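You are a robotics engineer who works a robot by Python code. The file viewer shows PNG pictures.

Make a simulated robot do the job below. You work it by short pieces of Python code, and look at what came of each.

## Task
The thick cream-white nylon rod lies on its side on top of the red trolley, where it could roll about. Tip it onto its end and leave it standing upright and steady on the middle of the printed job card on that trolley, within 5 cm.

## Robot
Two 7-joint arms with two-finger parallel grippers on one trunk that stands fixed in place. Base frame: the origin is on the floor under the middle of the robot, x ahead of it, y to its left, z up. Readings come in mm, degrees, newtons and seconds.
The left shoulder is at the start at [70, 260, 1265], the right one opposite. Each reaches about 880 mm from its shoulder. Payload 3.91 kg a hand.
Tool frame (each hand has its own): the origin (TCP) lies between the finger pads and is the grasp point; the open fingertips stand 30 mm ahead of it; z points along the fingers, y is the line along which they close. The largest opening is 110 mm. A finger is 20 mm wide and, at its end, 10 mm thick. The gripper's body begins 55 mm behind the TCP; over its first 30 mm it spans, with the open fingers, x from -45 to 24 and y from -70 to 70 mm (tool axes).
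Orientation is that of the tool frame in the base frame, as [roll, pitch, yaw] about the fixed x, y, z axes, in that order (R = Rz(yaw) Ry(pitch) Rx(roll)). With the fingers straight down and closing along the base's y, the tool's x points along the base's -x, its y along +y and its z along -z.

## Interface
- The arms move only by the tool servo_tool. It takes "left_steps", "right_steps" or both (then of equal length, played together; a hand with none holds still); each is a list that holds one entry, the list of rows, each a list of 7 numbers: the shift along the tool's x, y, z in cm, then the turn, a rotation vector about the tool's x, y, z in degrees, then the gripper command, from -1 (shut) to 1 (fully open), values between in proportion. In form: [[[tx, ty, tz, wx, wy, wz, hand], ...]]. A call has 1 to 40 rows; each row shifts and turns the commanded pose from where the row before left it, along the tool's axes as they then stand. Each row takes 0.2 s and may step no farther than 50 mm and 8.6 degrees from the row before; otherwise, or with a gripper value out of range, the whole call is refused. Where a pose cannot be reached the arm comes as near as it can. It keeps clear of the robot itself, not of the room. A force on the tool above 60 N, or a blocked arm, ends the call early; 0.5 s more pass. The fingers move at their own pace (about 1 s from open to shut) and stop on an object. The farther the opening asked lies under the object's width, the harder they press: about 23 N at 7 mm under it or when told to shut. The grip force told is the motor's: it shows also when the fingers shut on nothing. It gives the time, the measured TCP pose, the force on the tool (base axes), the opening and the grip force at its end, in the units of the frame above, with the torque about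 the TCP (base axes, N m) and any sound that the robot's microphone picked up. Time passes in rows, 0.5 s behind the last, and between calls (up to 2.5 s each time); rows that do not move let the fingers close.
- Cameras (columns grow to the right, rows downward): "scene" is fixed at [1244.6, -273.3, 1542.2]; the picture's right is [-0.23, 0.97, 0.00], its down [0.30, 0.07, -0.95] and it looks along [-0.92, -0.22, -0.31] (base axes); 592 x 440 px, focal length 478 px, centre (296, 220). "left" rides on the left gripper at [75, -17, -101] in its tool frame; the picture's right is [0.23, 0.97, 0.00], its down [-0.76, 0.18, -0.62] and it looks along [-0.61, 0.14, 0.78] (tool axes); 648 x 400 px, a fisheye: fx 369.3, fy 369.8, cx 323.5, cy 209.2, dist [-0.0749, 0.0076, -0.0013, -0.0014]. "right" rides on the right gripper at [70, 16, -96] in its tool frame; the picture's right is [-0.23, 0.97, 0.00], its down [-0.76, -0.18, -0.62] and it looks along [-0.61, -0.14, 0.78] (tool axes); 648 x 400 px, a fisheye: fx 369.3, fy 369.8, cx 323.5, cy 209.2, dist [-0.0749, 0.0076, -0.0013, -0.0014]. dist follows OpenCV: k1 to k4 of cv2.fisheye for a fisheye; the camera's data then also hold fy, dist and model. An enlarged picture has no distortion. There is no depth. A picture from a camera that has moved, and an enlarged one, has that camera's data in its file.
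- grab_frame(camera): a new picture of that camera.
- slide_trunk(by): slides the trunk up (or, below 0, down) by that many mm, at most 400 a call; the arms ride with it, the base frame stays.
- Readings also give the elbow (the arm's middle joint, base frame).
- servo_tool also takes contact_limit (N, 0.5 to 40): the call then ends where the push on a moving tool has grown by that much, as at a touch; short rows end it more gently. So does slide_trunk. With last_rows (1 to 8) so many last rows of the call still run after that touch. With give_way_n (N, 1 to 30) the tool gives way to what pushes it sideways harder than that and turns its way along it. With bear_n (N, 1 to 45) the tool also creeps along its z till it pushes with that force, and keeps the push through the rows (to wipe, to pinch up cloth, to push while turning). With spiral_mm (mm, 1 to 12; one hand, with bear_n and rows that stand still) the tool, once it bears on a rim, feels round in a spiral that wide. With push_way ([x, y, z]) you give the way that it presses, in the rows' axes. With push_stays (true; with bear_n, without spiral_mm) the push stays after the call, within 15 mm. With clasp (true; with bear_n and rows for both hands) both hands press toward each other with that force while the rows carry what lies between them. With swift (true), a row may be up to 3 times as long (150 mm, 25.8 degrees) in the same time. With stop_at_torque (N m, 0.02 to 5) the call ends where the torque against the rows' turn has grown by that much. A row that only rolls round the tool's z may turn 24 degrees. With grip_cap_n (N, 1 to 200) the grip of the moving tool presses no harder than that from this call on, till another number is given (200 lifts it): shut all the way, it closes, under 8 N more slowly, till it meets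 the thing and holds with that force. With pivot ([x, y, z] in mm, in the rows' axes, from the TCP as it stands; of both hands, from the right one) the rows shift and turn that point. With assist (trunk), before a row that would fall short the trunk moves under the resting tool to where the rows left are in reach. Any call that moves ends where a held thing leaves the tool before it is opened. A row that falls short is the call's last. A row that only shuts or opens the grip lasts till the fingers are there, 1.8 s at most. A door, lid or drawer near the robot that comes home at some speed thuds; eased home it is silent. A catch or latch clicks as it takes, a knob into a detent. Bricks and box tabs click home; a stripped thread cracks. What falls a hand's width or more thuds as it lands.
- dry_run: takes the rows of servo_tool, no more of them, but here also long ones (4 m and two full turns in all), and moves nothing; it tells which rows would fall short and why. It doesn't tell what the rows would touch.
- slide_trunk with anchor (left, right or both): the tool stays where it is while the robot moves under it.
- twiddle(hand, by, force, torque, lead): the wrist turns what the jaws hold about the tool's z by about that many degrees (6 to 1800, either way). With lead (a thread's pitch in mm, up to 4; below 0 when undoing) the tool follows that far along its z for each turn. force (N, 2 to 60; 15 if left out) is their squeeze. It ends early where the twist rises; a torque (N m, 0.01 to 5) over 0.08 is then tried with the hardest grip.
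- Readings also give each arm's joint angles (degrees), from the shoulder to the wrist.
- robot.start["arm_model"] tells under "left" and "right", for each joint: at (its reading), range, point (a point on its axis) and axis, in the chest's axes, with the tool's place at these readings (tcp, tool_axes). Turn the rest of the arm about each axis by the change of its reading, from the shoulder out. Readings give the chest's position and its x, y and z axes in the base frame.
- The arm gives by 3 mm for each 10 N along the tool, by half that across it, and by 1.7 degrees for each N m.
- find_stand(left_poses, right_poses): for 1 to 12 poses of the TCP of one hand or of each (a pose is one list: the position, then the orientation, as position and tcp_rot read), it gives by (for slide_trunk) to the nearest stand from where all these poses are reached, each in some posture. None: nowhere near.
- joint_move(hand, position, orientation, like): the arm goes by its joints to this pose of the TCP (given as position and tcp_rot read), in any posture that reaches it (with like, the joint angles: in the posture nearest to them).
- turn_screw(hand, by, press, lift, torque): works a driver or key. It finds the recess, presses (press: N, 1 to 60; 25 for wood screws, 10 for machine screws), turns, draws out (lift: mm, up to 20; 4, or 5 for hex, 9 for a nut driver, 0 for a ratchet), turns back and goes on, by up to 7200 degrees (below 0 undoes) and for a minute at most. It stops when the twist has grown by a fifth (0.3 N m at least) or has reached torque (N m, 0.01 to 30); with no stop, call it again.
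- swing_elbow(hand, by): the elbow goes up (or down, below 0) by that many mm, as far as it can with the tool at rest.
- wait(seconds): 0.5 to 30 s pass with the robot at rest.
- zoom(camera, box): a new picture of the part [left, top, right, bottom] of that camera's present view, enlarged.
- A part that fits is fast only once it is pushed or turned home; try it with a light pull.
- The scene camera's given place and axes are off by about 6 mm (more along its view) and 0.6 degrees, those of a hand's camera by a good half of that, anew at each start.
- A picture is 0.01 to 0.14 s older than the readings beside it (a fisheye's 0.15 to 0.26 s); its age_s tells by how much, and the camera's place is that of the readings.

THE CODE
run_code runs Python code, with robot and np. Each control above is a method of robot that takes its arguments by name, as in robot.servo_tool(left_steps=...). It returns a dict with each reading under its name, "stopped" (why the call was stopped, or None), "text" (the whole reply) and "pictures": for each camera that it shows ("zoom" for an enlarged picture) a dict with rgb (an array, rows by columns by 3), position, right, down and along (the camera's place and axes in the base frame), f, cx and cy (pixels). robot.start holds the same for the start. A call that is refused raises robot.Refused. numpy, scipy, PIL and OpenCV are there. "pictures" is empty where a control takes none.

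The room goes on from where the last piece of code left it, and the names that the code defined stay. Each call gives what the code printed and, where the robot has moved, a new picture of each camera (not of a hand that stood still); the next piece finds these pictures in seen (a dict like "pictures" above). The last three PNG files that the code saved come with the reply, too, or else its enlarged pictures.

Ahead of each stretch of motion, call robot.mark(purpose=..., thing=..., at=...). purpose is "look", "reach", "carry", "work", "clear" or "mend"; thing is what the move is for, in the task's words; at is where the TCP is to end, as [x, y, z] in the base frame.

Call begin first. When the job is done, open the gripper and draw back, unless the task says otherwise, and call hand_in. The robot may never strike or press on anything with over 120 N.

Request:
begin()

```text
The code runs in /workdir/runs/start0.
t: 0.0
left_position: [451.3, -74.4, 1325.1]
left_tcp_rot: [-179.9, 0.0, 180.0]
left_contact_force: [0.4, -0.2, 0.7]
left_torque: [0.02, -0.01, 0.0]
left_width: 110.4
left_finger_force: 0.0
left_joint angles: [151.8, -15.1, -124.6, 77.0, -45.4, 68.7, -167.9]
left_elbow: [255.8, 138.1, 1573.2]
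right_position: [339.2, -478.0, 1322.9]
right_tcp_rot: [-179.9, 0.0, -180.0]
right_contact_force: [-0.1, 0.8, 0.0]
right_torque: [-0.03, -0.01, 0.0]
right_width: 109.9
right_finger_force: 0.0
right_joint angles: [3.0, 140.9, 11.1, 111.2, -79.0, 51.8, 120.4]
right_elbow: [86.1, -492.1, 1566.6]
trunk travel left (down, up): [-775.0, 165.0]
chest position: [-0.1, -0.8, 1264.2]
chest axes: [[1.0, 0.0, -0.0001], [0.0, 1.0, 0.0003], [0.0001, -0.0003, 1.0]]
at 0 s; pictures: scene, right, left
```

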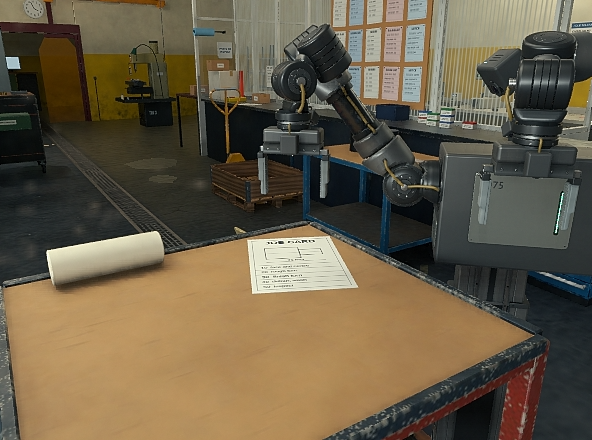

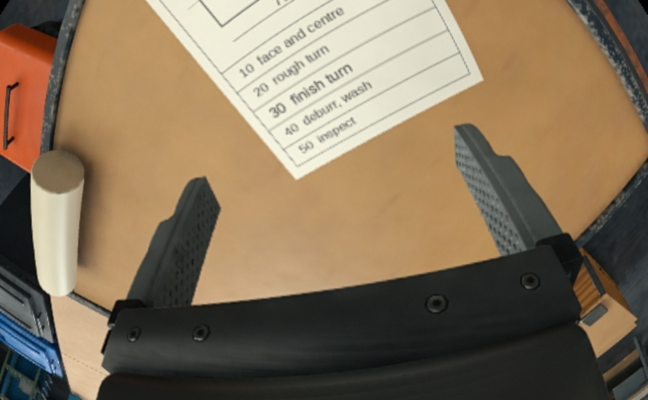

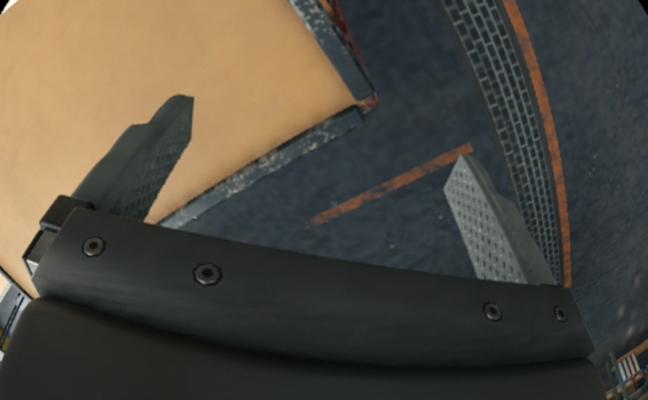

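```python
import numpy as np, cv2
from PIL import Image
S=robot.start
print(S.keys())
for k,v in S['pictures'].items():
    print(k,{a:(b if a!='rgb' else b.shape) for a,b in v.items()})
print(S['arm_model'])
z1=robot.zoom(camera='scene',box=[30,210,190,310])
z2=robot.zoom(camera='scene',box=[230,215,380,315])
z3=robot.zoom(camera='right',box=[0,130,160,320])
for z in (z1,z2,z3):
    print({a:(b if a!='rgb' else b.shape) for a,b in z['pictures']['zoom'].items()})
```

```text
dict_keys(['stopped', 'text', 't', 'left_position', 'left_tcp_rot', 'left_contact_force', 'left_torque', 'left_width', 'left_finger_force', 'left_joint angles', 'left_elbow', 'right_position', 'right_tcp_rot', 'right_contact_force', 'right_torque', 'right_width', 'right_finger_force', 'right_joint angles', 'right_elbow', 'trunk travel left (down, up)', 'chest position', 'chest axes', 'pictures', 'arm_model'])
scene {'position': array([1244.6, -273.3, 1542.2]), 'right': array([-0.2319,  0.9727,  0.    ]), 'down': array([ 0.3043,  0.0726, -0.9498]), 'along': array([-0.9239, -0.2203, -0.3128]), 'f': 478.1, 'cx': 296.0, 'cy': 220.0, 'age_s': 0.043, 'rgb': (440, 592, 3)}
right {'position': array([ 268.5, -462.7, 1418.4]), 'right': array([ 2.274e-01,  9.738e-01, -1.000e-04]), 'down': array([ 0.7614, -0.1777,  0.6235]), 'along': array([ 0.6071, -0.1419, -0.7818]), 'f': 369.3, 'cx': 323.5, 'cy': 209.2, 'fy': 369.8, 'dist': array([-0.0749,  0.0076, -0.0013, -0.0014]), 'model': 'fisheye', 'age_s': 0.217, 'rgb': (400, 648, 3)}
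left {'position': array([ 376.6,  -92.9, 1425.7]), 'right': array([-0.2267,  0.974 , -0.001 ]), 'down': array([0.7621, 0.178 , 0.6226]), 'along': array([ 0.6066,  0.1404, -0.7825]), 'f': 369.3, 'cx': 323.5, 'cy': 209.2, 'fy': 369.8, 'dist': array([-0.0749,  0.0076, -0.0013, -0.0014]), 'model': 'fisheye', 'age_s': 0.23, 'rgb': (400, 648, 3)}
{'left': {'at': [151.8, -15.13, -124.59, 76.98, -45.37, 68.72, -167.9], 'range': [[-66.0, 170.0], [-23.0, 147.0], [-147.0, 147.0], [2.0, 144.0], [-84.0, 84.0], [-115.0, 115.0], [-172.0, 172.0]], 'point': [[69.9, 188.1, 0.0], [69.9, 260.5, 0.0], [121.6, 230.9, 96.6], [254.8, 137.2, 307.8], [379.8, -58.5, 277.7], [450.5, -73.7, 249.6], [450.5, -73.7, 194.6]], 'axis': [[0.0, -1.0, 0.0003], [-0.8813, 0.0001, 0.4725], [-0.4561, 0.2608, -0.8508], [0.7955, 0.548, -0.2586], [-0.3546, 0.075, -0.932], [0.2093, 0.9779, -0.0009], [-0.0004, 0.001, 1.0]], 'slides': [False, False, False, False, False, False, False], 'tcp': [450.6, -73.8, 59.6], 'tool_axes': [[-1.0, -0.0003, -0.0004], [-0.0003, 1.0, -0.001], [0.0004, -0.001, -1.0]]}, 'right': {'at': [3.04, 140.88, 11.15, 111.19, -78.99, 51.76, 120.44], 'range': [[-66.0, 170.0], [-23.0, 147.0], [-147.0, 147.0], [2.0, 144.0], [-84.0, 84.0], [-115.0, 115.0], [-172.0, 172.0]], 'point': [[69.9, -187.5, 0.1], [69.9, -259.8, 0.1], [65.2, -331.4, 88.1], [84.4, -493.8, 298.8], [308.2, -425.0, 295.8], [339.0, -477.5, 247.8], [339.1, -477.5, 192.8]], 'axis': [[0.0, -1.0, 0.0003], [-0.9986, 0.0, -0.0532], [-0.0413, -0.6307, 0.7749], [-0.226, 0.7614, 0.6076], [0.3133, -0.5338, 0.7854], [0.8623, 0.5065, 0.0003], [0.0002, 0.0002, -1.0]], 'slides': [False, False, False, False, False, False, False], 'tcp': [339.1, -477.5, 57.8], 'tool_axes': [[-1.0, 0.0002, -0.0002], [0.0002, 1.0, 0.0002], [0.0002, 0.0002, -1.0]]}}
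{'position': array([1244.6, -273.3, 1542.2]), 'right': array([-0.2319,  0.9727,  0.    ]), 'down': array([ 0.3043,  0.0726, -0.9498]), 'along': array([-0.9239, -0.2203, -0.3128]), 'f': 1768.9, 'cx': 984.2, 'cy': 72.0, 'age_s': 0.043, 'rgb': (440, 592, 3)}
{'position': array([1244.6, -273.3, 1542.2]), 'right': array([-0.2319,  0.9727,  0.    ]), 'down': array([ 0.3043,  0.0726, -0.9498]), 'along': array([-0.9239, -0.2203, -0.3128]), 'f': 1886.8, 'cx': 260.5, 'cy': 42.4, 'age_s': 0.043, 'rgb': (440, 592, 3)}
{'position': array([ 268.5, -462.7, 1418.4]), 'right': array([ 2.274e-01,  9.738e-01, -1.000e-04]), 'down': array([ 0.7614, -0.1777,  0.6235]), 'along': array([ 0.6071, -0.1419, -0.7818]), 'f': 665.3, 'cx': 968.9, 'cy': 272.1, 'age_s': 0.217, 'rgb': (648, 648, 3)}
at 0 s; pictures: 002_zoom.png, 003_zoom.png, 004_zoom.png
```

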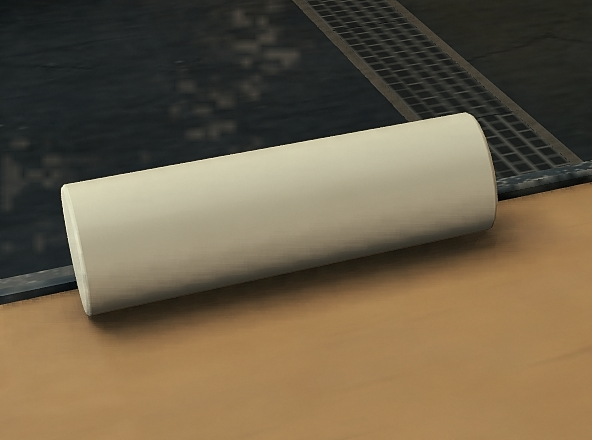

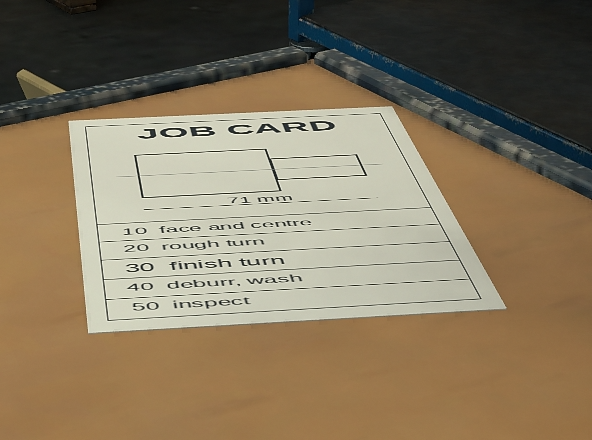

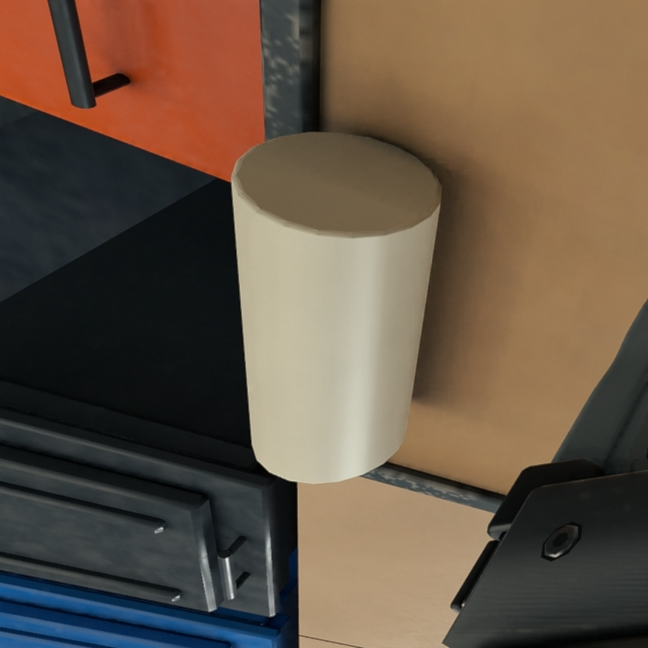

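```python
def ray(c,u,v):
    if c.get('model')=='fisheye':
        K=np.array([[c['f'],0,c['cx']],[0,c['fy'],c['cy']],[0,0,1]])
        x,y=(u-c['cx'])/c['f'],(v-c['cy'])/c['fy']
        td=np.hypot(x,y); th=td; k=c['dist']
        for i in range(30):
            f=th*(1+k[0]*th**2+k[1]*th**4+k[2]*th**6+k[3]*th**8)-td
            df=1+3*k[0]*th**2+5*k[1]*th**4+7*k[2]*th**6+9*k[3]*th**8
            th-=f/df
        d=np.array([x/td*np.sin(th),y/td*np.sin(th),np.cos(th)])
    else:
        d=np.array([(u-c['cx'])/c['f'],(v-c['cy'])/c['f'],1]); d/=np.linalg.norm(d)
    return np.array(c['position'],float), d[0]*c['right']+d[1]*c['down']+d[2]*c['along']
def proj(c,P):
    P=np.atleast_2d(P)-c['position']
    x,y,z=P@c['right'],P@c['down'],P@c['along']
    if c.get('model')=='fisheye':
        r=np.hypot(x,y); th=np.arctan2(r,z); k=c['dist']
        td=th*(1+k[0]*th**2+k[1]*th**4+k[2]*th**6+k[3]*th**8)
        return np.c_[c['cx']+c['f']*td*x/r,c['cy']+c['fy']*td*y/r]
    return np.c_[c['cx']+c['f']*x/z,c['cy']+c['f']*y/z]
def tri(*rs):
    A=np.zeros((3,3));b=np.zeros(3)
    for o,d in rs:
        M=np.eye(3)-np.outer(d,d);A+=M;b+=M@o
    p=np.linalg.solve(A,b)
    return p,[np.linalg.norm(np.cross(p-o,d)) for o,d in rs]
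def onz(c,u,v,z):
    o,d=ray(c,u,v);return o+d*(z-o[2])/d[2]
sc=S['pictures']['scene'];rc=S['pictures']['right'];lc=S['pictures']['left']
Z1,Z2,Z3=[z['pictures']['zoom'] for z in (z1,z2,z3)]
print(tri(ray(Z2,88,333),ray(rc,297,180)))
print(tri(ray(Z2,506,308),ray(rc,483,79)))
print(tri(ray(sc,545,341),ray(lc,372,101)))
z4=robot.zoom(camera='right',box=[250,30,500,200]);Z4=z4['pictures']['zoom']
z5=robot.zoom(camera='scene',box=[0,200,120,320]);Z5=z5['pictures']['zoom']
```

```text
(array([ 460.92227624, -540.02014209, 1120.35665832]), [np.float64(6.263031848629847), np.float64(6.262969971778129)])
(array([ 386.34358512, -348.34844593, 1123.19867477]), [np.float64(3.8055150035937952), np.float64(3.805563805688941)])
(array([ 486.32270418,  -28.14636311, 1109.93073286]), [np.float64(6.429256842958423), np.float64(6.429617479793969)])
at 0 s; pictures: 005_zoom.png, 006_zoom.png
```

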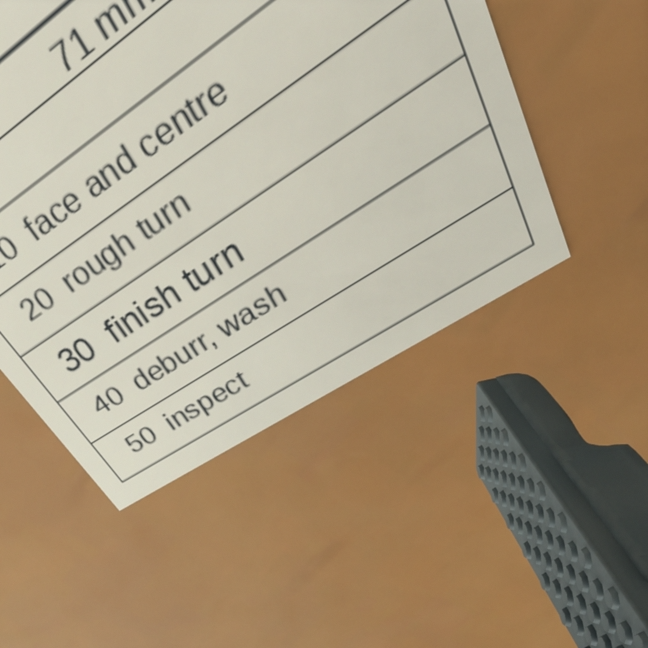

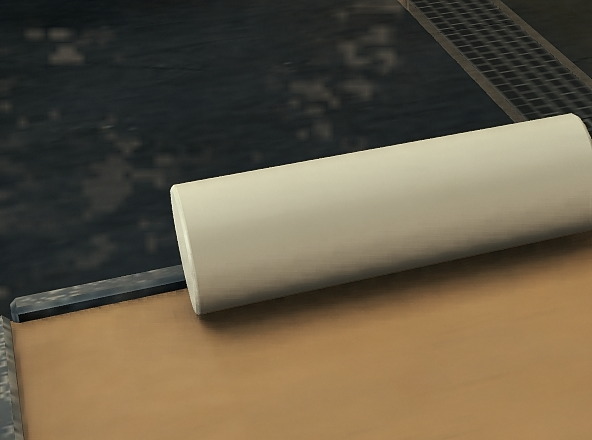

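```python
print(tri(ray(Z2,88,333),ray(Z4,120,510)))
print(tri(ray(Z2,506,308),ray(Z4,570,257)))
for zt in (1115,1121):
    C=np.array([onz(Z2,*p,zt) for p in [(68,121),(393,106),(506,308),(88,333)]])
    print(zt,C.round(),C.mean(0),[np.linalg.norm(C[i]-C[i-1]).round() for i in range(4)])
    print('right',onz(Z4,120,510,zt),onz(Z4,570,257,zt))
    print('trolley corners',[onz(sc,*p,zt).round() for p in [(4,287),(307,229),(535,337),(325,440),(20,440)]])
    print('rim by right cam',[onz(Z3,*p,zt).round() for p in [(320,0),(320,120),(385,463),(500,497)]])
from scipy.optimize import least_squares
def linedist(o,d,a,u):
    n=np.cross(d,u);n/=np.linalg.norm(n);return abs((o-a)@n)
sil=[(Z1,(70,183)),(Z1,(465,113)),(Z1,(260,148)),(Z1,(95,315)),(Z1,(485,230)),(Z3,(233,200)),(Z3,(251,440)),(Z3,(440,205)),(Z3,(408,420))]
near=[(Z3,p) for p in [(232,180),(260,143),(315,131),(380,141),(430,170),(441,197),(400,231),(350,237),(280,221)]]+[(Z1,p) for p in [(480,126),(492,165),(497,205)]]
far=[(Z3,p) for p in [(255,455),(275,475),(320,483),(370,472),(400,446)]]+[(Z1,p) for p in [(61,195),(66,240),(76,285),(86,313)]]
def res(x,dz=0):
    c=x[:3];u=np.array([np.cos(x[3]),np.sin(x[3]),0]);R=x[4];L=x[5];r=[]
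    for cam,p in sil:
        r.append(linedist(*ray(cam,*p),c,u)-R)
    for grp,s in ((near,-1),(far,1)):
        for cam,p in grp:
            o,d=ray(cam,*p);e=c+s*u*L/2
            # distance of ray to circle
            t=np.linspace(0,2*np.pi,720);v=np.cross([0,0,1],u)
            P=e+R*(np.outer(np.cos(t),v)+np.outer(np.sin(t),[0,0,1]))
            r.append(np.min(np.linalg.norm(np.cross(P-o,d),axis=1)))
    return r
f=least_squares(res,[500,-830,1160,-1.0,38,230],x_scale=[1,1,1,.01,1,1],diff_step=1e-3)
print(f.x,np.degrees(f.x[3]),np.round(f.fun,1))
```

```text
(array([ 460.89465067, -540.08629443, 1120.35313828]), [np.float64(6.206563486647992), np.float64(6.206503252315324)])
(array([ 387.60630886, -348.13380479, 1123.86104665]), [np.float64(3.910123222498533), np.float64(3.9101630084236247)])
1115 [[ 169. -657. 1115.]
 [  92. -459. 1115.]
 [ 373. -353. 1115.]
 [ 448. -551. 1115.]] [ 270.49868351 -504.86583426 1115.        ] [np.float64(299.0), np.float64(213.0), np.float64(299.0), np.float64(211.0)]
right [ 462.04574278 -535.09435491 1115.        ] [ 390.69072869 -340.48523002 1115.        ]
trolley corners [array([  536., -1044.,  1115.]), array([  52., -527., 1115.]), array([ 488.,  -51., 1115.]), array([ 790., -346., 1115.]), array([ 874., -700., 1115.])]
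rim by right cam [array([ 290., -761., 1115.]), array([ 338., -808., 1115.]), array([ 584., -990., 1115.]), array([ 643., -935., 1115.])]
1121 [[ 184. -652. 1121.]
 [ 109. -456. 1121.]
 [ 385. -352. 1121.]
 [ 459. -547. 1121.]] [ 284.17988178 -501.61350513 1121.        ] [np.float64(295.0), np.float64(210.0), np.float64(295.0), np.float64(208.0)]
right [ 458.21820666 -533.66269331 1121.        ] [ 388.27430031 -342.90213384 1121.        ]
trolley corners [array([  546., -1033.,  1121.]), array([  68., -524., 1121.]), array([ 499.,  -54., 1121.]), array([ 796., -345., 1121.]), array([ 879., -694., 1121.])]
rim by right cam [array([ 290., -755., 1121.]), array([ 336., -801., 1121.]), array([ 577., -980., 1121.]), array([ 635., -925., 1121.])]
[ 4.37458374e+02 -8.60196574e+02  1.15513280e+03 -7.91319524e-01
  3.42956620e+01  2.29541510e+02] -45.33926894696014 [ 4.9  5.6  5.9 -2.  -4.2 -0.9 -1.3  2.1  3.1  1.   0.3  0.8  0.9  1.4
  2.   0.6  0.2  1.8  4.7  2.   0.5  2.4  6.2  7.5  3.8  1.2  1.8  2.7
  2.   0.3]
at 0 s; pictures: none, as the robot has not moved
```

```python
from scipy.spatial.transform import Rotation as Ro
M=S['arm_model']['right']
at=np.array(M['at']);rng=np.array(M['range']);pts=np.array(M['point']);axs=np.array(M['axis']);axs/=np.linalg.norm(axs,axis=1)[:,None]
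tcp0=np.array(M['tcp']);R0=np.array(M['tool_axes']).T
chest=np.array(S['chest position'])
def fk(q,dz=0,full=False):
    R=np.eye(3);t=np.zeros(3);P=[]
    for i in range(7):
        P.append(R@pts[i]+t+chest+[0,0,dz])
        Ri=Ro.from_rotvec(axs[i]*np.radians(q[i]-at[i])).as_matrix()
        t=t+R@(pts[i]-Ri@pts[i]);R=R@Ri
    p=R@tcp0+t+chest+[0,0,dz]
    return (p,R@R0,np.array(P)) if full else (p,R@R0)
def ik(p,R,q0,dz=0,w=0.02):
    def r(q):
        a,B=fk(q,dz)
        return np.r_[a-p,Ro.from_matrix(R@B.T).as_rotvec()*300,w*(q-q0)]
    f=least_squares(r,np.clip(q0,rng[:,0]+2.1,rng[:,1]-2.1),bounds=(rng[:,0]+2,rng[:,1]-2))
    return f.x,np.linalg.norm(f.fun[:3]),np.degrees(np.linalg.norm(f.fun[3:6])/300)
def rpy(R): return Ro.from_matrix(R).as_euler('xyz',degrees=True)
def Rm(e): return Ro.from_euler('xyz',e,degrees=True).as_matrix()
def graspR(yaw,al,s=-1):
    u=np.array([np.cos(np.radians(yaw)),np.sin(np.radians(yaw)),0]);a=np.radians(al)
    z=np.array([0,0,-1])*np.cos(a)+u*np.sin(a)
    x=s*(u*np.cos(a)+np.array([0,0,1])*np.sin(a))
    return np.c_[x,np.cross(z,x),z]
q0=np.array(S['right_joint angles'])
for s in (-1,1):
  for al in (-10,0,10,15,20,30):
    for dz in (0,80):
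        q,e,ea=ik(np.array([437,-860,1168.]),graspR(-45,al,s),q0,dz)
        print(s,al,dz,q.round(),round(e,1),round(ea,1))
for al in (0,10,20,30):
    r=robot.find_stand(right_poses=[[437,-860,1168,*rpy(graspR(-45,al)).tolist()]])
    print(al,r['text'])
```

```text
-1 -10 0 [-64. 125. -24.  16.   1.  94. 168.] 36.6 4.4
-1 -10 80 [-64. 125. -24.  29.   3.  81. 169.] 38.5 4.7
-1 0 0 [-64. 124. -22.  15.   1.  88. 167.] 13.4 1.6
-1 0 80 [-64. 124. -22.  29.   2.  74. 168.] 15.1 1.8
-1 10 0 [-56. 127. -18.  27. -27.  72. 143.] 0.1 0.0
-1 10 80 [-62. 123.  -7.  31. -31.  61. 139.] 0.1 0.0
-1 15 0 [-48. 126. -12.  35. -39.  58. 133.] 0.0 0.0
-1 15 80 [-54. 121.  -1.  39. -40.  47. 132.] 0.0 0.0
-1 20 0 [-40. 123.  -6.  42. -46.  44. 127.] 0.0 0.0
-1 20 80 [-46. 117.   2.  47. -43.  35. 129.] 0.0 0.0
-1 30 0 [-23. 116.  -3.  57. -50.  21. 125.] 0.0 0.0
-1 30 80 [-30. 110.   1.  60. -44.  14. 126.] 0.0 0.0
1 -10 0 [-64. 125. -24.  16.   2.  94. -12.] 36.6 4.4
1 -10 80 [-64. 125. -24.  29.   3.  81. -11.] 38.5 4.7
1 0 0 [-64. 124. -22.  15.   1.  88. -13.] 13.4 1.6
1 0 80 [-64. 124. -22.  29.   2.  74. -12.] 15.1 1.8
1 10 0 [-50. 127. -33.  33.   5.  70. -10.] 0.0 0.0
1 10 80 [-57. 125. -28.  38.   4.  60. -11.] 0.0 0.0
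1 15 0 [-43. 129. -36.  44.   2.  59. -13.] 0.0 0.0
1 15 80 [-50. 126. -30.  48.   1.  50. -14.] 0.0 0.0
1 20 0 [-38. 130. -37.  53.  -2.  49. -17.] 0.0 0.0
1 20 80 [-45. 126. -32.  55.  -2.  41. -17.] 0.0 0.0
1 30 0 [-29. 130. -37.  65.  -7.  31. -22.] 0.0 0.0
1 30 80 [-36. 125. -33.  66.  -4.  23. -21.] 0.0 0.0
0 by: None
10 by: None
20 by: 0.0
30 by: 0.0
at 0 s; pictures: scene
```

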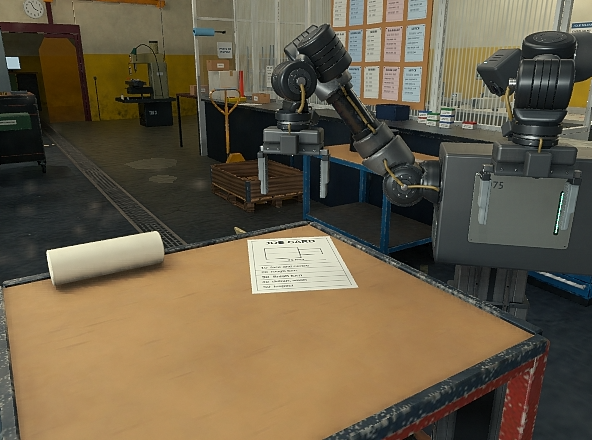

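```python
from scipy.spatial.transform import Slerp
def placeR(h,al):
    hv=np.array([np.cos(np.radians(h)),np.sin(np.radians(h)),0]);a=np.radians(al);Z=np.array([0,0,1.])
    z=hv*np.cos(a)-Z*np.sin(a);x=Z*np.cos(a)+hv*np.sin(a)
    return np.c_[x,np.cross(z,x),z]
al=22
pg=np.array([437,-860,1168.]);Rg=graspR(-45,al)
qg,_,_=ik(pg,Rg,q0)
for h in range(-180,180,20):
    Rp=placeR(h,al);pp=np.array([280,-500,1235.])
    sl=Slerp([0,1],Ro.from_matrix([Rg,Rp]));q=qg.copy();worst=0;Q=[q]
    for t in np.linspace(0,1,16)[1:]:
        p=pg+(pp-pg)*t+np.array([0,0,90*np.sin(np.pi*t)])
        q,e,ea=ik(p,sl(t).as_matrix(),q);worst=max(worst,e);Q.append(q)
    P=fk(q,full=True)[2]
    print(h,round(np.degrees(Ro.from_matrix(Rp@Rg.T).magnitude())),q.round(),round(worst,1),'travel',np.abs(np.diff(Q,axis=0)).sum().round(),'elbow',P[3].round(),'wrist',P[5].round())
```

```text
-180 98 [-35. 145.  -1. 120. -82.  61. 114.] 91.0 travel 351.0 elbow [ 274. -478. 1500.] wrist [ 386. -487. 1269.]
-160 107 [-34. 145.   5. 130. -82.  47. 112.] 99.6 travel 345.0 elbow [ 272. -475. 1504.] wrist [ 366. -448. 1267.]
-140 117 [-32. 145.   7. 138. -82.  32. 106.] 101.8 travel 334.0 elbow [ 260. -475. 1513.] wrist [ 338. -428. 1273.]
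-120 129 [-26. 145.   3. 142. -82.  14.  92.] 94.2 travel 309.0 elbow [ 232. -476. 1532.] wrist [ 316. -431. 1293.]
-100 142 [-17. 145.   1. 142. -82.  -1.  71.] 89.3 travel 315.0 elbow [ 191. -477. 1552.] wrist [ 304. -439. 1325.]
-80 155 [-10. 145.   3. 142. -82. -10.  54.] 96.4 travel 347.0 elbow [ 156. -476. 1565.] wrist [ 298. -433. 1356.]
-60 169 [ -6. 145.   8. 142. -81. -13.  40.] 112.5 travel 377.0 elbow [ 134. -474. 1572.] wrist [ 298. -418. 1381.]
-40 176 [ 10.  82. -36.   4. -82. 113. 170.] 366.4 travel 769.0 elbow [ 107. -633. 1202.] wrist [  67. -869. 1108.]
-20 162 [ 36. 130. -85.  71. -82. 113. 170.] 264.2 travel 567.0 elbow [ -57. -570. 1445.] wrist [ -42. -797. 1327.]
0 149 [ 27. 127. -74.  73. -82. 113. 170.] 215.7 travel 454.0 elbow [ -14. -582. 1448.] wrist [  35. -803. 1328.]
20 135 [ 18. 125. -62.  76. -82. 113. 170.] 169.1 travel 368.0 elbow [  22. -586. 1455.] wrist [ 105. -795. 1331.]
40 123 [ 10. 125. -51.  80. -82. 113. 168.] 124.1 travel 325.0 elbow [  55. -585. 1461.] wrist [ 166. -775. 1330.]
60 112 [ 12. 121. -41.  85. -82. 104. 170.] 80.3 travel 339.0 elbow [  55. -595. 1443.] wrist [ 216. -749. 1317.]
80 102 [-13. 130. -36.  93. -82. 113. 144.] 33.2 travel 281.0 elbow [ 146. -560. 1485.] wrist [ 262. -709. 1311.]
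100 95 [ -8. 128. -26.  98. -69. 101. 163.] 0.0 travel 357.0 elbow [ 128. -569. 1478.] wrist [ 311. -673. 1306.]
120 91 [-25. 144. -36.  99. -25. 107. 170.] 16.7 travel 352.0 elbow [ 219. -496. 1522.] wrist [ 368. -653. 1306.]
140 90 [-34. 145. -34.  96.  -9. 107. 170.] 44.2 travel 522.0 elbow [ 258. -492. 1499.] wrist [ 406. -643. 1272.]
160 93 [-35. 145.  -8. 112. -82.  75. 114.] 80.0 travel 356.0 elbow [ 272. -481. 1498.] wrist [ 390. -535. 1276.]
at 0 s; pictures: none, as the robot has not moved
```

```python
rs=np.random.default_rng(0)
def margin(q): return np.min(np.r_[q-rng[:,0],rng[:,1]-q])
def ikm(p,R,q0,dz=0):
    # prefers staying far from limits
    def r(q):
        a,B=fk(q,dz)
        m=np.minimum(q-rng[:,0],rng[:,1]-q)
        return np.r_[a-p,Ro.from_matrix(R@B.T).as_rotvec()*300,0.05*np.maximum(0,25-m),0.004*(q-q0)]
    f=least_squares(r,np.clip(q0,rng[:,0]+1.1,rng[:,1]-1.1),bounds=(rng[:,0]+1,rng[:,1]-1),max_nfev=60)
    return f.x,np.linalg.norm(f.fun[:3]),np.degrees(np.linalg.norm(f.fun[3:6])/300)
import time;t0=time.time()
pp=np.array([280,-500,1235.])
for dz in (0,150,-150):
  for h in range(-180,180,30):
    out=[]
    for k in range(4):
        qi=qg if k==0 else rs.uniform(rng[:,0],rng[:,1])
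        q,e,ea=ikm(pp,placeR(h,al),qi,dz)
        if e<1 and ea<.5: out.append((round(margin(q)),q.round().tolist(),fk(q,dz,True)[2][3].round().tolist()))
    out.sort(reverse=True)
    if out: print(dz,h,out[:2])
print(time.time()-t0)
```

```text
0 -150 [(4, [77.0, -19.0, 50.0, 120.0, 67.0, 53.0, 111.0], [430.0, -158.0, 1202.0]), (3, [126.0, -20.0, 132.0, 121.0, -25.0, 57.0, 94.0], [376.0, -156.0, 1464.0])]
0 60 [(25, [81.0, 122.0, -70.0, 117.0, -39.0, 63.0, -113.0], [-101.0, -598.0, 1301.0])]
0 120 [(2, [140.0, 26.0, 138.0, 97.0, -44.0, 113.0, 133.0], [301.0, -444.0, 1503.0]), (1, [-28.0, 146.0, -36.0, 99.0, -30.0, 108.0, 163.0], [233.0, -487.0, 1522.0])]
150 -180 [(20, [105.0, -3.0, 123.0, 105.0, 25.0, 72.0, 147.0], [440.0, -264.0, 1499.0])]
150 -150 [(5, [106.0, -18.0, 131.0, 119.0, -1.0, 48.0, 121.0], [428.0, -168.0, 1499.0]), (1, [66.0, -22.0, 65.0, 116.0, 71.0, 43.0, 135.0], [406.0, -145.0, 1280.0])]
150 -120 [(1, [42.0, -22.0, 32.0, 135.0, 81.0, 18.0, 110.0], [328.0, -134.0, 1166.0]), (1, [42.0, -22.0, 32.0, 135.0, 81.0, 18.0, 110.0], [328.0, -134.0, 1166.0])]
150 30 [(6, [159.0, 60.0, 94.0, 130.0, 78.0, 24.0, -113.0], [131.0, -603.0, 1567.0])]
150 60 [(29, [18.0, 118.0, -82.0, 115.0, 32.0, 54.0, -116.0], [28.0, -610.0, 1557.0]), (11, [-54.0, 58.0, 71.0, 112.0, -73.0, 48.0, -142.0], [-69.0, -596.0, 1302.0])]
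150 90 [(30, [-16.0, 117.0, -53.0, 102.0, 39.0, 76.0, -120.0], [130.0, -608.0, 1555.0]), (25, [-27.0, 119.0, -53.0, 100.0, 59.0, 74.0, -110.0], [162.0, -603.0, 1551.0])]
150 120 [(19, [-46.0, 128.0, -13.0, 93.0, -57.0, 91.0, 148.0], [253.0, -564.0, 1550.0]), (18, [-45.0, 129.0, -37.0, 94.0, 51.0, 90.0, -128.0], [244.0, -568.0, 1554.0])]
150 150 [(16, [114.0, 25.0, 131.0, 93.0, 65.0, 88.0, -152.0], [382.0, -441.0, 1534.0])]
-150 -180 [(13, [115.0, -10.0, 76.0, 96.0, 60.0, 97.0, 136.0], [408.0, -224.0, 1283.0]), (13, [115.0, -10.0, 76.0, 96.0, 58.0, 96.0, 134.0], [409.0, -222.0, 1281.0])]
-150 0 [(5, [81.0, 126.0, -20.0, 139.0, -60.0, 19.0, -46.0], [-134.0, -574.0, 1178.0])]
-150 30 [(21, [87.0, 122.0, -36.0, 123.0, -51.0, 45.0, -73.0], [-116.0, -590.0, 1151.0]), (21, [85.0, 123.0, -36.0, 123.0, -49.0, 45.0, -73.0], [-121.0, -587.0, 1155.0])]
-150 60 [(25, [75.0, 114.0, -33.0, 106.0, -59.0, 71.0, -102.0], [-55.0, -614.0, 1176.0])]
-150 90 [(13, [51.0, 109.0, -40.0, 96.0, 36.0, 102.0, -46.0], [4.0, -625.0, 1199.0]), (2, [-42.0, 86.0, 72.0, 93.0, 59.0, 113.0, -0.0], [80.0, -640.0, 1112.0])]
18.802591562271118
at 0 s; pictures: none, as the robot has not moved
```

```python
def rows_from(p,R,way):
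    rows=[]
    for p2,R2,g in way:
        t=R.T@(np.array(p2)-p)/10; w=np.degrees(Ro.from_matrix(R.T@R2).as_rotvec())
        rows.append([*map(float,t),*map(float,w),float(g)]);p=np.array(p2,float);R=R2
    return rows
def slerp(Ra,Rb,t): return Slerp([0,1],Ro.from_matrix([Ra,Rb]))(np.clip(t,0,1)).as_matrix()
pc=np.array(S['right_position']);Rc=Rm(S['right_tcp_rot'])
def testway(al,h,pp=np.array([280,-500,1235.])):
    Rg=graspR(-45,al);Rp=placeR(h,al)
    pre=pg-Rg[:,2]*110
    way=[(pc+(pre-pc)*t,slerp(Rc,Rg,t),1) for t in (.25,.5,.75,1)]+[(pg,Rg,1)]
    up=pg+[-10,15,70]
    way+=[(up,Rg,1)]
    ab=pp+[0,0,40]
    way+=[(up+(ab-up)*t+np.array([0,0,30*np.sin(np.pi*t)]),slerp(Rg,Rp,t),1) for t in np.linspace(0,1,9)[1:]]
    way+=[(pp,Rp,1),(pp-Rp[:,2]*60,Rp,1),(pp-Rp[:,2]*110+[0,0,30],Rp,1)]
    return way
for al_ in (20,25):
    for h in (80,90,100,110):
        r=robot.dry_run(right_steps=[rows_from(pc,Rc,testway(al_,h))])
        print(al_,h,r['text'],'\n')
```

```text
20 80 right hand would fall short: row 10, 14, 15, 16, 17 (row 10: the arm would meet the robot's body; short by 9.0 mm and 2.0 degrees; another posture of the arm reaches the last pose; with assist the robot looks for a place from which the rows are in reach) 

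20 90 right hand would fall short: row 10, 12, 13, 14, 15, 16, 17 (row 10: the arm would meet the robot's body; short by 18.0 mm and 5.0 degrees; another posture of the arm reaches the last pose; with assist the robot looks for a place from which the rows are in reach) 

20 100 right hand would fall short: row 10, 11, 12, 13, 14, 15, 16, 17 (row 10: the arm would meet the robot's body; short by 15.0 mm and 4.0 degrees; the last pose is in reach with the trunk moved by 100.0 mm; with assist the robot looks for a place from which the rows are in reach) 

20 110 right hand would fall short: row 10, 11, 12, 13, 14, 15, 16, 17 (row 10: the arm would meet the robot's body; short by 6.0 mm and 1.0 degrees; the last pose is in reach with the trunk moved by 150.0 mm; with assist the robot looks for a place from which the rows are in reach) 

25 80 right hand would fall short: row 14, 15, 16, 17 (row 14: joint 5, 7 at its end (1 is at the shoulder); short by 45.0 mm and 12.0 degrees; another posture of the arm reaches the last pose; with assist the robot looks for a place from which the rows are in reach) 

25 90 right hand would fall short: row 11, 14, 15, 16, 17 (row 11: the arm would meet the robot's body; short by 11.0 mm and 3.0 degrees; another posture of the arm reaches the last pose; with assist the robot looks for a place from which the rows are in reach) 

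25 100 right hand would fall short: row 11, 13, 14, 16, 17 (row 11: the arm would meet the robot's body; short by 23.0 mm and 6.0 degrees; the last pose is in reach with the trunk moved by 50.0 mm; with assist the robot looks for a place from which the rows are in reach) 

25 110 right hand would fall short: row 12, 13, 14, 15, 16, 17 (row 12: the arm would meet the robot's body; short by 26.0 mm and 6.0 degrees; the last pose is in reach with the trunk moved by 100.0 mm; with assist the robot looks for a place from which the rows are in reach)
at 0 s; pictures: scene
```

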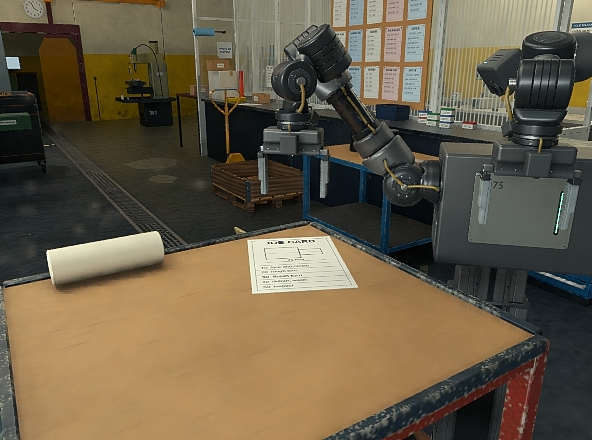

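```python
F=np.diag([-1.,-1,1])
def testway2(al,h,pp=np.array([280,-500,1235.])):
    Rg=graspR(-45,al,1);Rp=placeR(h,al)@F
    pre=pg-Rg[:,2]*110
    way=[(pc+(pre-pc)*t,slerp(Rc,Rg,t),1) for t in (.25,.5,.75,1)]+[(pg,Rg,1)]
    up=pg+[-10,15,70]
    way+=[(up,Rg,1)]
    ab=pp+[0,0,40]
    way+=[(up+(ab-up)*t+np.array([0,0,30*np.sin(np.pi*t)]),slerp(Rg,Rp,t),1) for t in np.linspace(0,1,9)[1:]]
    way+=[(pp,Rp,1),(pp-Rp[:,2]*60,Rp,1),(pp-Rp[:,2]*110+[0,0,30],Rp,1)]
    return way
for al_ in (17,20,25):
    for h in (50,60,70,80,90,100,110):
        r=robot.dry_run(right_steps=[rows_from(pc,Rc,testway2(al_,h))])
        print(al_,h,r['text'])
za=robot.zoom(camera='scene',box=[240,40,360,210])
zb=robot.zoom(camera='scene',box=[450,20,592,250])
```

```text
17 50 every row is in reach
17 60 every row is in reach
17 70 every row is in reach
17 80 every row is in reach
17 90 every row is in reach
17 100 right hand would fall short: row 17 (row 17: joint 6 at its end (1 is at the shoulder); short by 33.0 mm and 0.0 degrees; the last pose is in reach with the trunk moved by 100.0 mm; with assist the robot looks for a place from which the rows are in reach)
17 110 right hand would fall short: row 17 (row 17: joint 6 at its end (1 is at the shoulder); short by 65.0 mm and 0.0 degrees; the last pose is in reach with the trunk moved by 150.0 mm; with assist the robot looks for a place from which the rows are in reach)
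20 50 every row is in reach
20 60 every row is in reach
20 70 every row is in reach
20 80 every row is in reach
20 90 every row is in reach
20 100 right hand would fall short: row 17 (row 17: joint 6 at its end (1 is at the shoulder); short by 28.0 mm and 0.0 degrees; the last pose is in reach with the trunk moved by 100.0 mm; with assist the robot looks for a place from which the rows are in reach)
20 110 right hand would fall short: row 17 (row 17: joint 6 at its end (1 is at the shoulder); short by 56.0 mm and 1.0 degrees; the last pose is in reach with the trunk moved by 150.0 mm; with assist the robot looks for a place from which the rows are in reach)
25 50 every row is in reach
25 60 every row is in reach
25 70 every row is in reach
25 80 every row is in reach
25 90 every row is in reach
25 100 right hand would fall short: row 17 (row 17: joint 6 at its end (1 is at the shoulder); short by 17.0 mm and 0.0 degrees; the last pose is in reach with the trunk moved by 50.0 mm; with assist the robot looks for a place from which the rows are in reach)
25 110 right hand would fall short: row 17 (row 17: joint 6 at its end (1 is at the shoulder); short by 42.0 mm and 1.0 degrees; the last pose is in reach with the trunk moved by 100.0 mm; with assist the robot looks for a place from which the rows are in reach)
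at 0 s; pictures: scene, 042_zoom.png, 043_zoom.png
```

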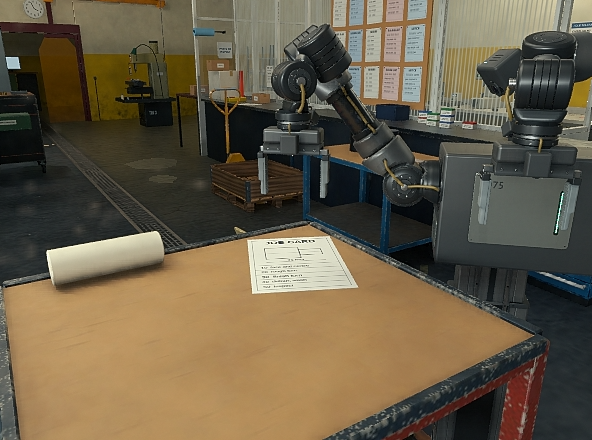

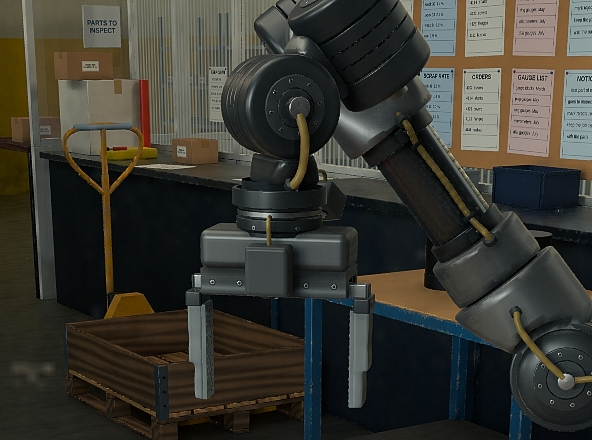

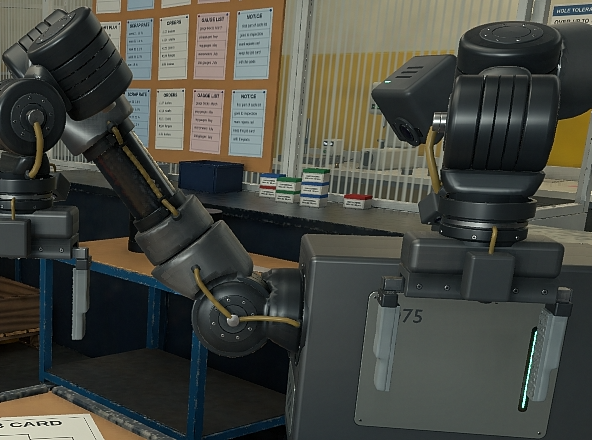

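```python
Za=za['pictures']['zoom'];Zb=zb['pictures']['zoom']
print(proj(Za,[[339.2,-478-60,1292.9],[339.2,-478+60,1292.9]]))
print(proj(Zb,[[451.3,-74.4-60,1295.1],[451.3,-74.4+60,1295.1]]))
def ease(t): return t*t*(3-2*t)
def trap(n,a=0.25):
    t=(np.arange(n)+.5)/n;v=np.minimum(1,np.minimum(t,1-t)/a);s=np.cumsum(v);return s/s[-1]
def chk(rows):
    r=np.array(rows);return len(r),np.linalg.norm(r[:,:3],axis=1).max()*10,np.linalg.norm(r[:,3:6],axis=1).max()
al=18
Rg=graspR(-45,al,1);pre=pg-Rg[:,2]*120
way=[(pc+(pre-pc)*t,slerp(Rc,Rg,t),1) for t in trap(21,0.2)]
rows=rows_from(pc,Rc,way);print(chk(rows))
print(robot.dry_run(right_steps=[rows])['text'])
robot.mark(purpose='reach',thing='nylon rod',at=pre.round().tolist())
r=robot.servo_tool(right_steps=[rows]);print(r['text'])
cmd_p,cmd_R=pre.copy(),Rg.copy()
```

```text
[[225.16513599 392.19318197]
 [376.09818194 401.52550645]]
[[400.01595122 386.56345826]
 [554.8927275  397.2816097 ]]
(21, np.float64(21.725265768046206), np.float64(8.064962005660982))
every row is in reach
t: 4.8
left_position: [451.3, -74.6, 1325.2]
left_tcp_rot: [-179.9, 0.0, 180.0]
left_contact_force: [0.0, -0.1, 0.8]
left_torque: [0.0, -0.05, 0.02]
left_width: 110.4
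left_finger_force: 0.1
left_joint angles: [151.7, -15.1, -124.6, 77.0, -45.4, 68.7, -167.9]
left_elbow: [255.8, 138.1, 1573.2]
right_position: [411.3, -834.1, 1281.3]
right_tcp_rot: [-179.7, -17.8, -45.4]
right_contact_force: [0.4, -0.3, 0.8]
right_torque: [0.02, 0.02, -0.02]
right_width: 109.9
right_finger_force: 0.1
right_joint angles: [-26.7, 134.4, -28.7, 48.2, -37.0, 59.6, -43.1]
right_elbow: [205.7, -542.8, 1479.4]
right joints allow a turn about the tool's z of: [250.0, -220.0]
trunk travel left (down, up): [-775.0, 165.0]
chest position: [1.1, -1.2, 1266.2]
chest axes: [[1.0, 0.0, 0.0], [0.0, 1.0, 0.0003], [0.0, -0.0003, 1.0]]
at 5 s; pictures: scene, right
```

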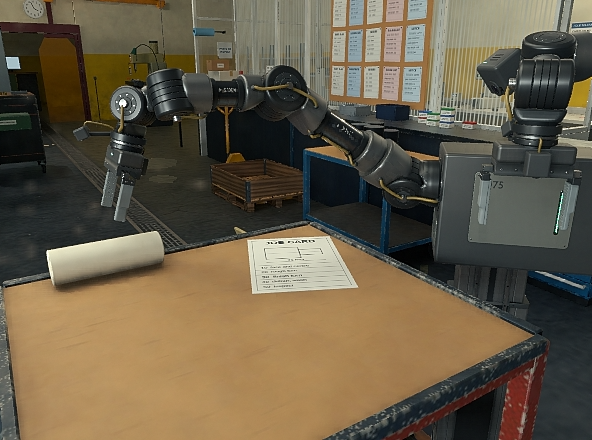

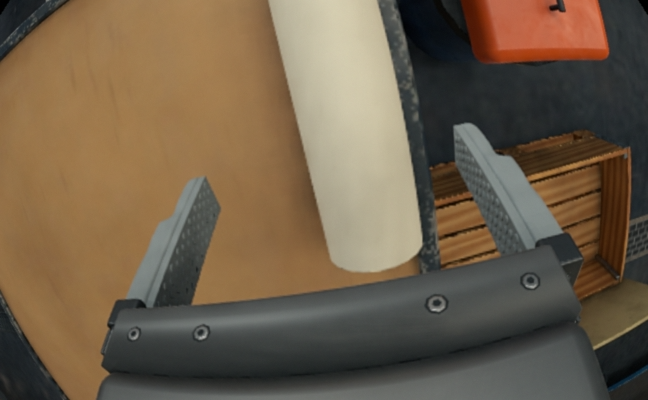

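```python
rc2=seen['right'];sc2=seen['scene'];r_pre=r
Y1=robot.zoom(camera='right',box=[220,0,500,280])['pictures']['zoom']
Y2=robot.zoom(camera='scene',box=[30,150,220,300])['pictures']['zoom']
Y3=robot.zoom(camera='right',box=[310,180,470,300])['pictures']['zoom']
for Y in (Y1,Y2,Y3): print({a:(b if a!='rgb' else b.shape) for a,b in Y.items()})
```

```text
{'position': array([ 423.5, -871.3, 1394.5]), 'right': array([-0.8437, -0.5318, -0.0745]), 'down': array([-0.5198,  0.7739,  0.3616]), 'along': array([-0.1346,  0.3438, -0.9294]), 'f': 669.3, 'cx': 226.2, 'cy': 501.2, 'age_s': 0.209, 'rgb': (648, 648, 3)}
{'position': array([1244.6, -273.3, 1542.2]), 'right': array([-0.2319,  0.9727,  0.    ]), 'down': array([ 0.3043,  0.0726, -0.9498]), 'along': array([-0.9239, -0.2203, -0.3128]), 'f': 1402.3, 'cx': 797.6, 'cy': 205.3, 'age_s': 0.035, 'rgb': (440, 592, 3)}
{'position': array([ 423.5, -871.3, 1394.5]), 'right': array([-0.8437, -0.5318, -0.0745]), 'down': array([-0.5198,  0.7739,  0.3616]), 'along': array([-0.1346,  0.3438, -0.9294]), 'f': 1367.0, 'cx': 51.1, 'cy': 197.1, 'age_s': 0.209, 'rgb': (648, 648, 3)}
at 5 s; pictures: 048_zoom.png, 049_zoom.png, 050_zoom.png
```

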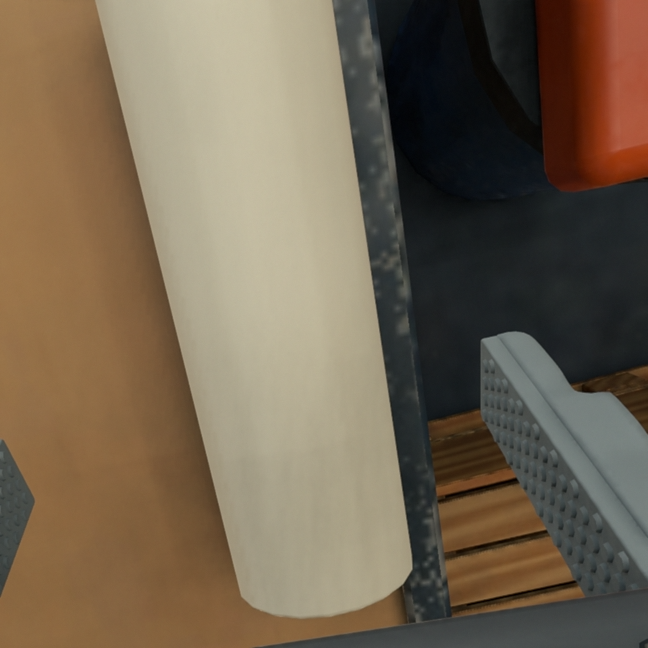

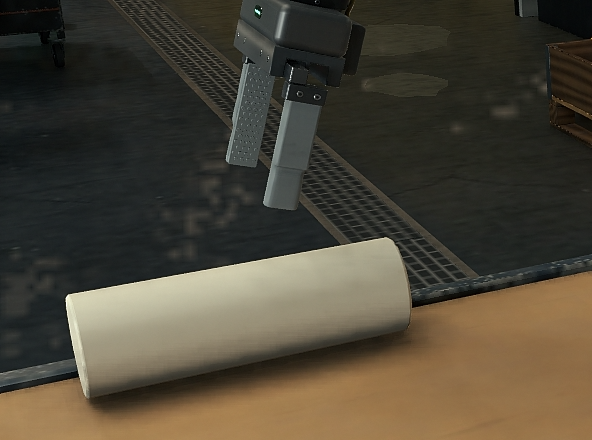

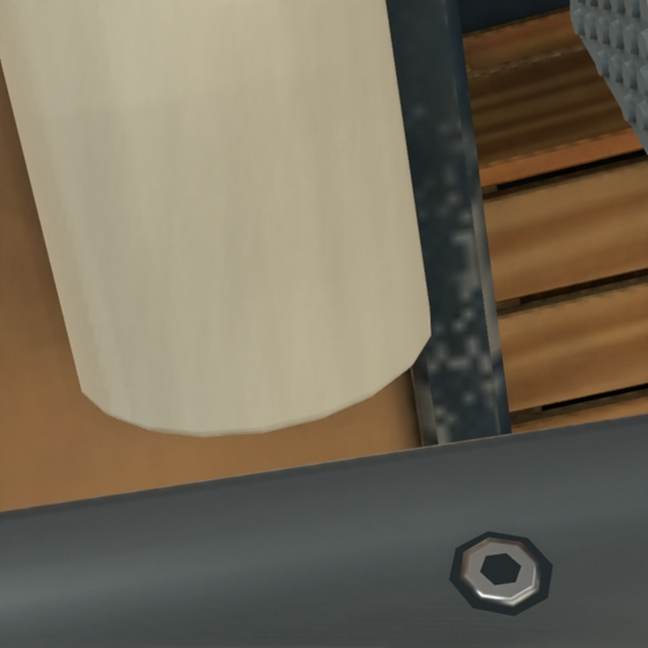

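```python
def adj(c,e):
    B=np.c_[c['right'],c['down'],c['along']]
    B2=B@Ro.from_rotvec(np.radians(e[3:])).as_matrix()
    d=dict(c);d['position']=np.array(c['position'])+B@e[:3];d['right'],d['down'],d['along']=B2.T
    return d
pP=np.array(r_pre['right_position']);RP=Rm(r_pre['right_tcp_rot'])
tips=[(Za,(203,398),[339.2,-478-60,1292.9]),(Za,(357,407),[339.2,-478+60,1292.9]),
      (Zb,(382,390),[451.3,-74.4-60,1295.1]),(Zb,(536,401),[451.3,-74.4+60,1295.1]),
      (Y2,(241,165),pP+RP@[0,57,30]),(Y2,(281,208),pP+RP@[0,-62,30])]
print(proj(Y2,[pP+RP@[0,57,30],pP+RP@[0,-62,30]]))
isS=lambda c: abs(c['position'][0]-1244.6)<1
sil2=sil+[(Y1,(96,0)),(Y1,(168,300)),(Y1,(238,585)),(Y1,(333,0)),(Y1,(376,300)),(Y1,(411,555)),(Y3,(0,57)),(Y3,(80,385)),(Y3,(386,0)),(Y3,(430,325))]
near2=near+[(Y3,p) for p in [(103,412),(150,429),(205,436),(265,430),(325,416),(375,394),(412,367)]]
tt=np.linspace(0,2*np.pi,1440)
def res2(x):
    es,eh=x[:6],x[6:12];c=np.array([x[12],x[13],x[17]+x[15]]);u=np.array([np.cos(x[14]),np.sin(x[14]),0]);R=x[15];L=x[16];zt=x[17]
    A=lambda cam: adj(cam,es if isS(cam) else eh)
    r=[*(es[:3]/[6,6,10]),*(es[3:]/.6),*(eh[:3]/3.5),*(eh[3:]/.35)]
    for cam,p,P in tips:
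        o,d=ray(A(cam),*p);r+=list(np.cross(np.array(P)-o,d)/2.0)
    for cam,p in sil2: r.append((linedist(*ray(A(cam),*p),c,u)-R)/1.0)
    v=np.cross([0,0,1],u)
    for grp,s in ((near2,-1),(far,1)):
        P=c+s*u*L/2+(R-1)*(np.outer(np.cos(tt),v)+np.outer(np.sin(tt),[0,0,1]))
        for cam,p in grp:
            o,d=ray(A(cam),*p);r.append(np.min(np.linalg.norm(np.cross(P-o,d),axis=1))/1.5)
    cc=np.array([x[18],x[19],zt+.3]);a=np.array([np.cos(x[20]),np.sin(x[20]),0]);b=np.cross([0,0,1],a)
    cor=[cc-a*148.5-b*105,cc-a*148.5+b*105,cc+a*148.5+b*105,cc+a*148.5-b*105]
    for cam,p,i in [(Z2,(68,121),0),(Z2,(393,106),1),(Z2,(506,308),2),(Z2,(88,333),3),(Z4,(120,510),3),(Z4,(570,257),2)]:
        o,d=ray(A(cam),*p);r+=list(np.cross(cor[i]-o,d)/1.0)
    return np.array(r)
x0=np.r_[np.zeros(12),437,-860,-.79,35,230,1119,280,-500,.36]
def jac(x):
    h=np.r_[[.2]*3,[.02]*3,[.2]*3,[.02]*3,.2,.2,.002,.1,.2,.2,.2,.2,.002]
    return np.array([(res2(x+np.eye(len(x))[i]*h[i])-res2(x-np.eye(len(x))[i]*h[i]))/(2*h[i]) for i in range(len(x))]).T
f=least_squares(res2,x0,jac=jac,x_scale='jac',max_nfev=40)
X=f.x;print(X.round(2),np.degrees(X[14]),f.cost);print(f.fun.round(1))
print(np.sqrt(np.diag(np.linalg.inv(f.jac.T@f.jac))).round(2))
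```

```text
[[264.93944624 160.45901167]
 [302.71908559 202.97030865]]
[ 5.68000e+00 -6.12000e+00 -5.10000e+00 -2.00000e-01  4.20000e-01
  2.70000e-01 -1.34000e+00 -4.58000e+00 -1.24100e+01 -4.70000e-01
 -3.40000e-01  8.40000e-01  4.22330e+02 -8.61490e+02 -8.10000e-01
  3.54400e+01  2.29710e+02  1.12209e+03  2.79450e+02 -4.89390e+02
  3.50000e-01] -46.24130034175365 50.39157483465937
[ 0.9 -1.  -0.5 -0.3  0.7  0.4 -0.4 -1.3 -3.5 -1.4 -1.   2.4 -0.4 -0.7
  2.3 -0.1 -0.7  0.7 -0.2 -0.5  0.5 -0.2 -0.8 -0.2 -1.   0.4  2.2 -0.8
  0.4  1.3  0.1  0.6  1.1  1.8 -0.2  0.2  0.2 -0.4  0.4  0.1  0.1 -0.4
 -0.7  0.1  0.3 -0.3 -0.6  0.1  0.2  0.9  0.7  0.9  1.4  1.   0.4  1.5
  1.5  0.9  0.6  4.4  2.1  0.1  0.5  0.4  0.6  0.4  0.2  0.2  0.1  1.2
  2.1  1.1  0.1  0.2  1.1  0.7  0.6 -0.1 -0.5  0.7  0.1 -0.5  0.  -0.
  0.5 -0.1  0.1  0.4 -0.5  0.6  1.6 -0.  -0.2 -1.3 -0.6]
[4.13 2.61 2.09 0.16 0.23 0.09 1.52 1.44 1.49 0.25 0.22 0.2  0.92 0.9
 0.   0.23 1.19 1.15 1.18 0.85 0.  ]
at 5 s; pictures: none, as the robot has not moved
```

```python
W=robot.zoom(camera='scene',box=[0,255,66,304])['pictures']['zoom']
W2=robot.zoom(camera='scene',box=[160,220,226,269])['pictures']['zoom']
print(W['f'],W2['f'])
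for e in (np.zeros(6),X[6:12]):
    print(proj(adj(rc2,e),[pP+RP@np.array(v) for v in ([10,-55,30],[-10,-55,30],[10,55,30],[-10,55,30])]).round(1))
```

```text
4288.1 4288.1
[[187.8 155.7]
 [205.6 193. ]
 [454.3 100.2]
 [457.  144.3]]
[[201.2 168.3]
 [218.2 202.3]
 [449.1 114.3]
 [452.  154.5]]
at 5 s; pictures: 051_zoom.png, 052_zoom.png
```

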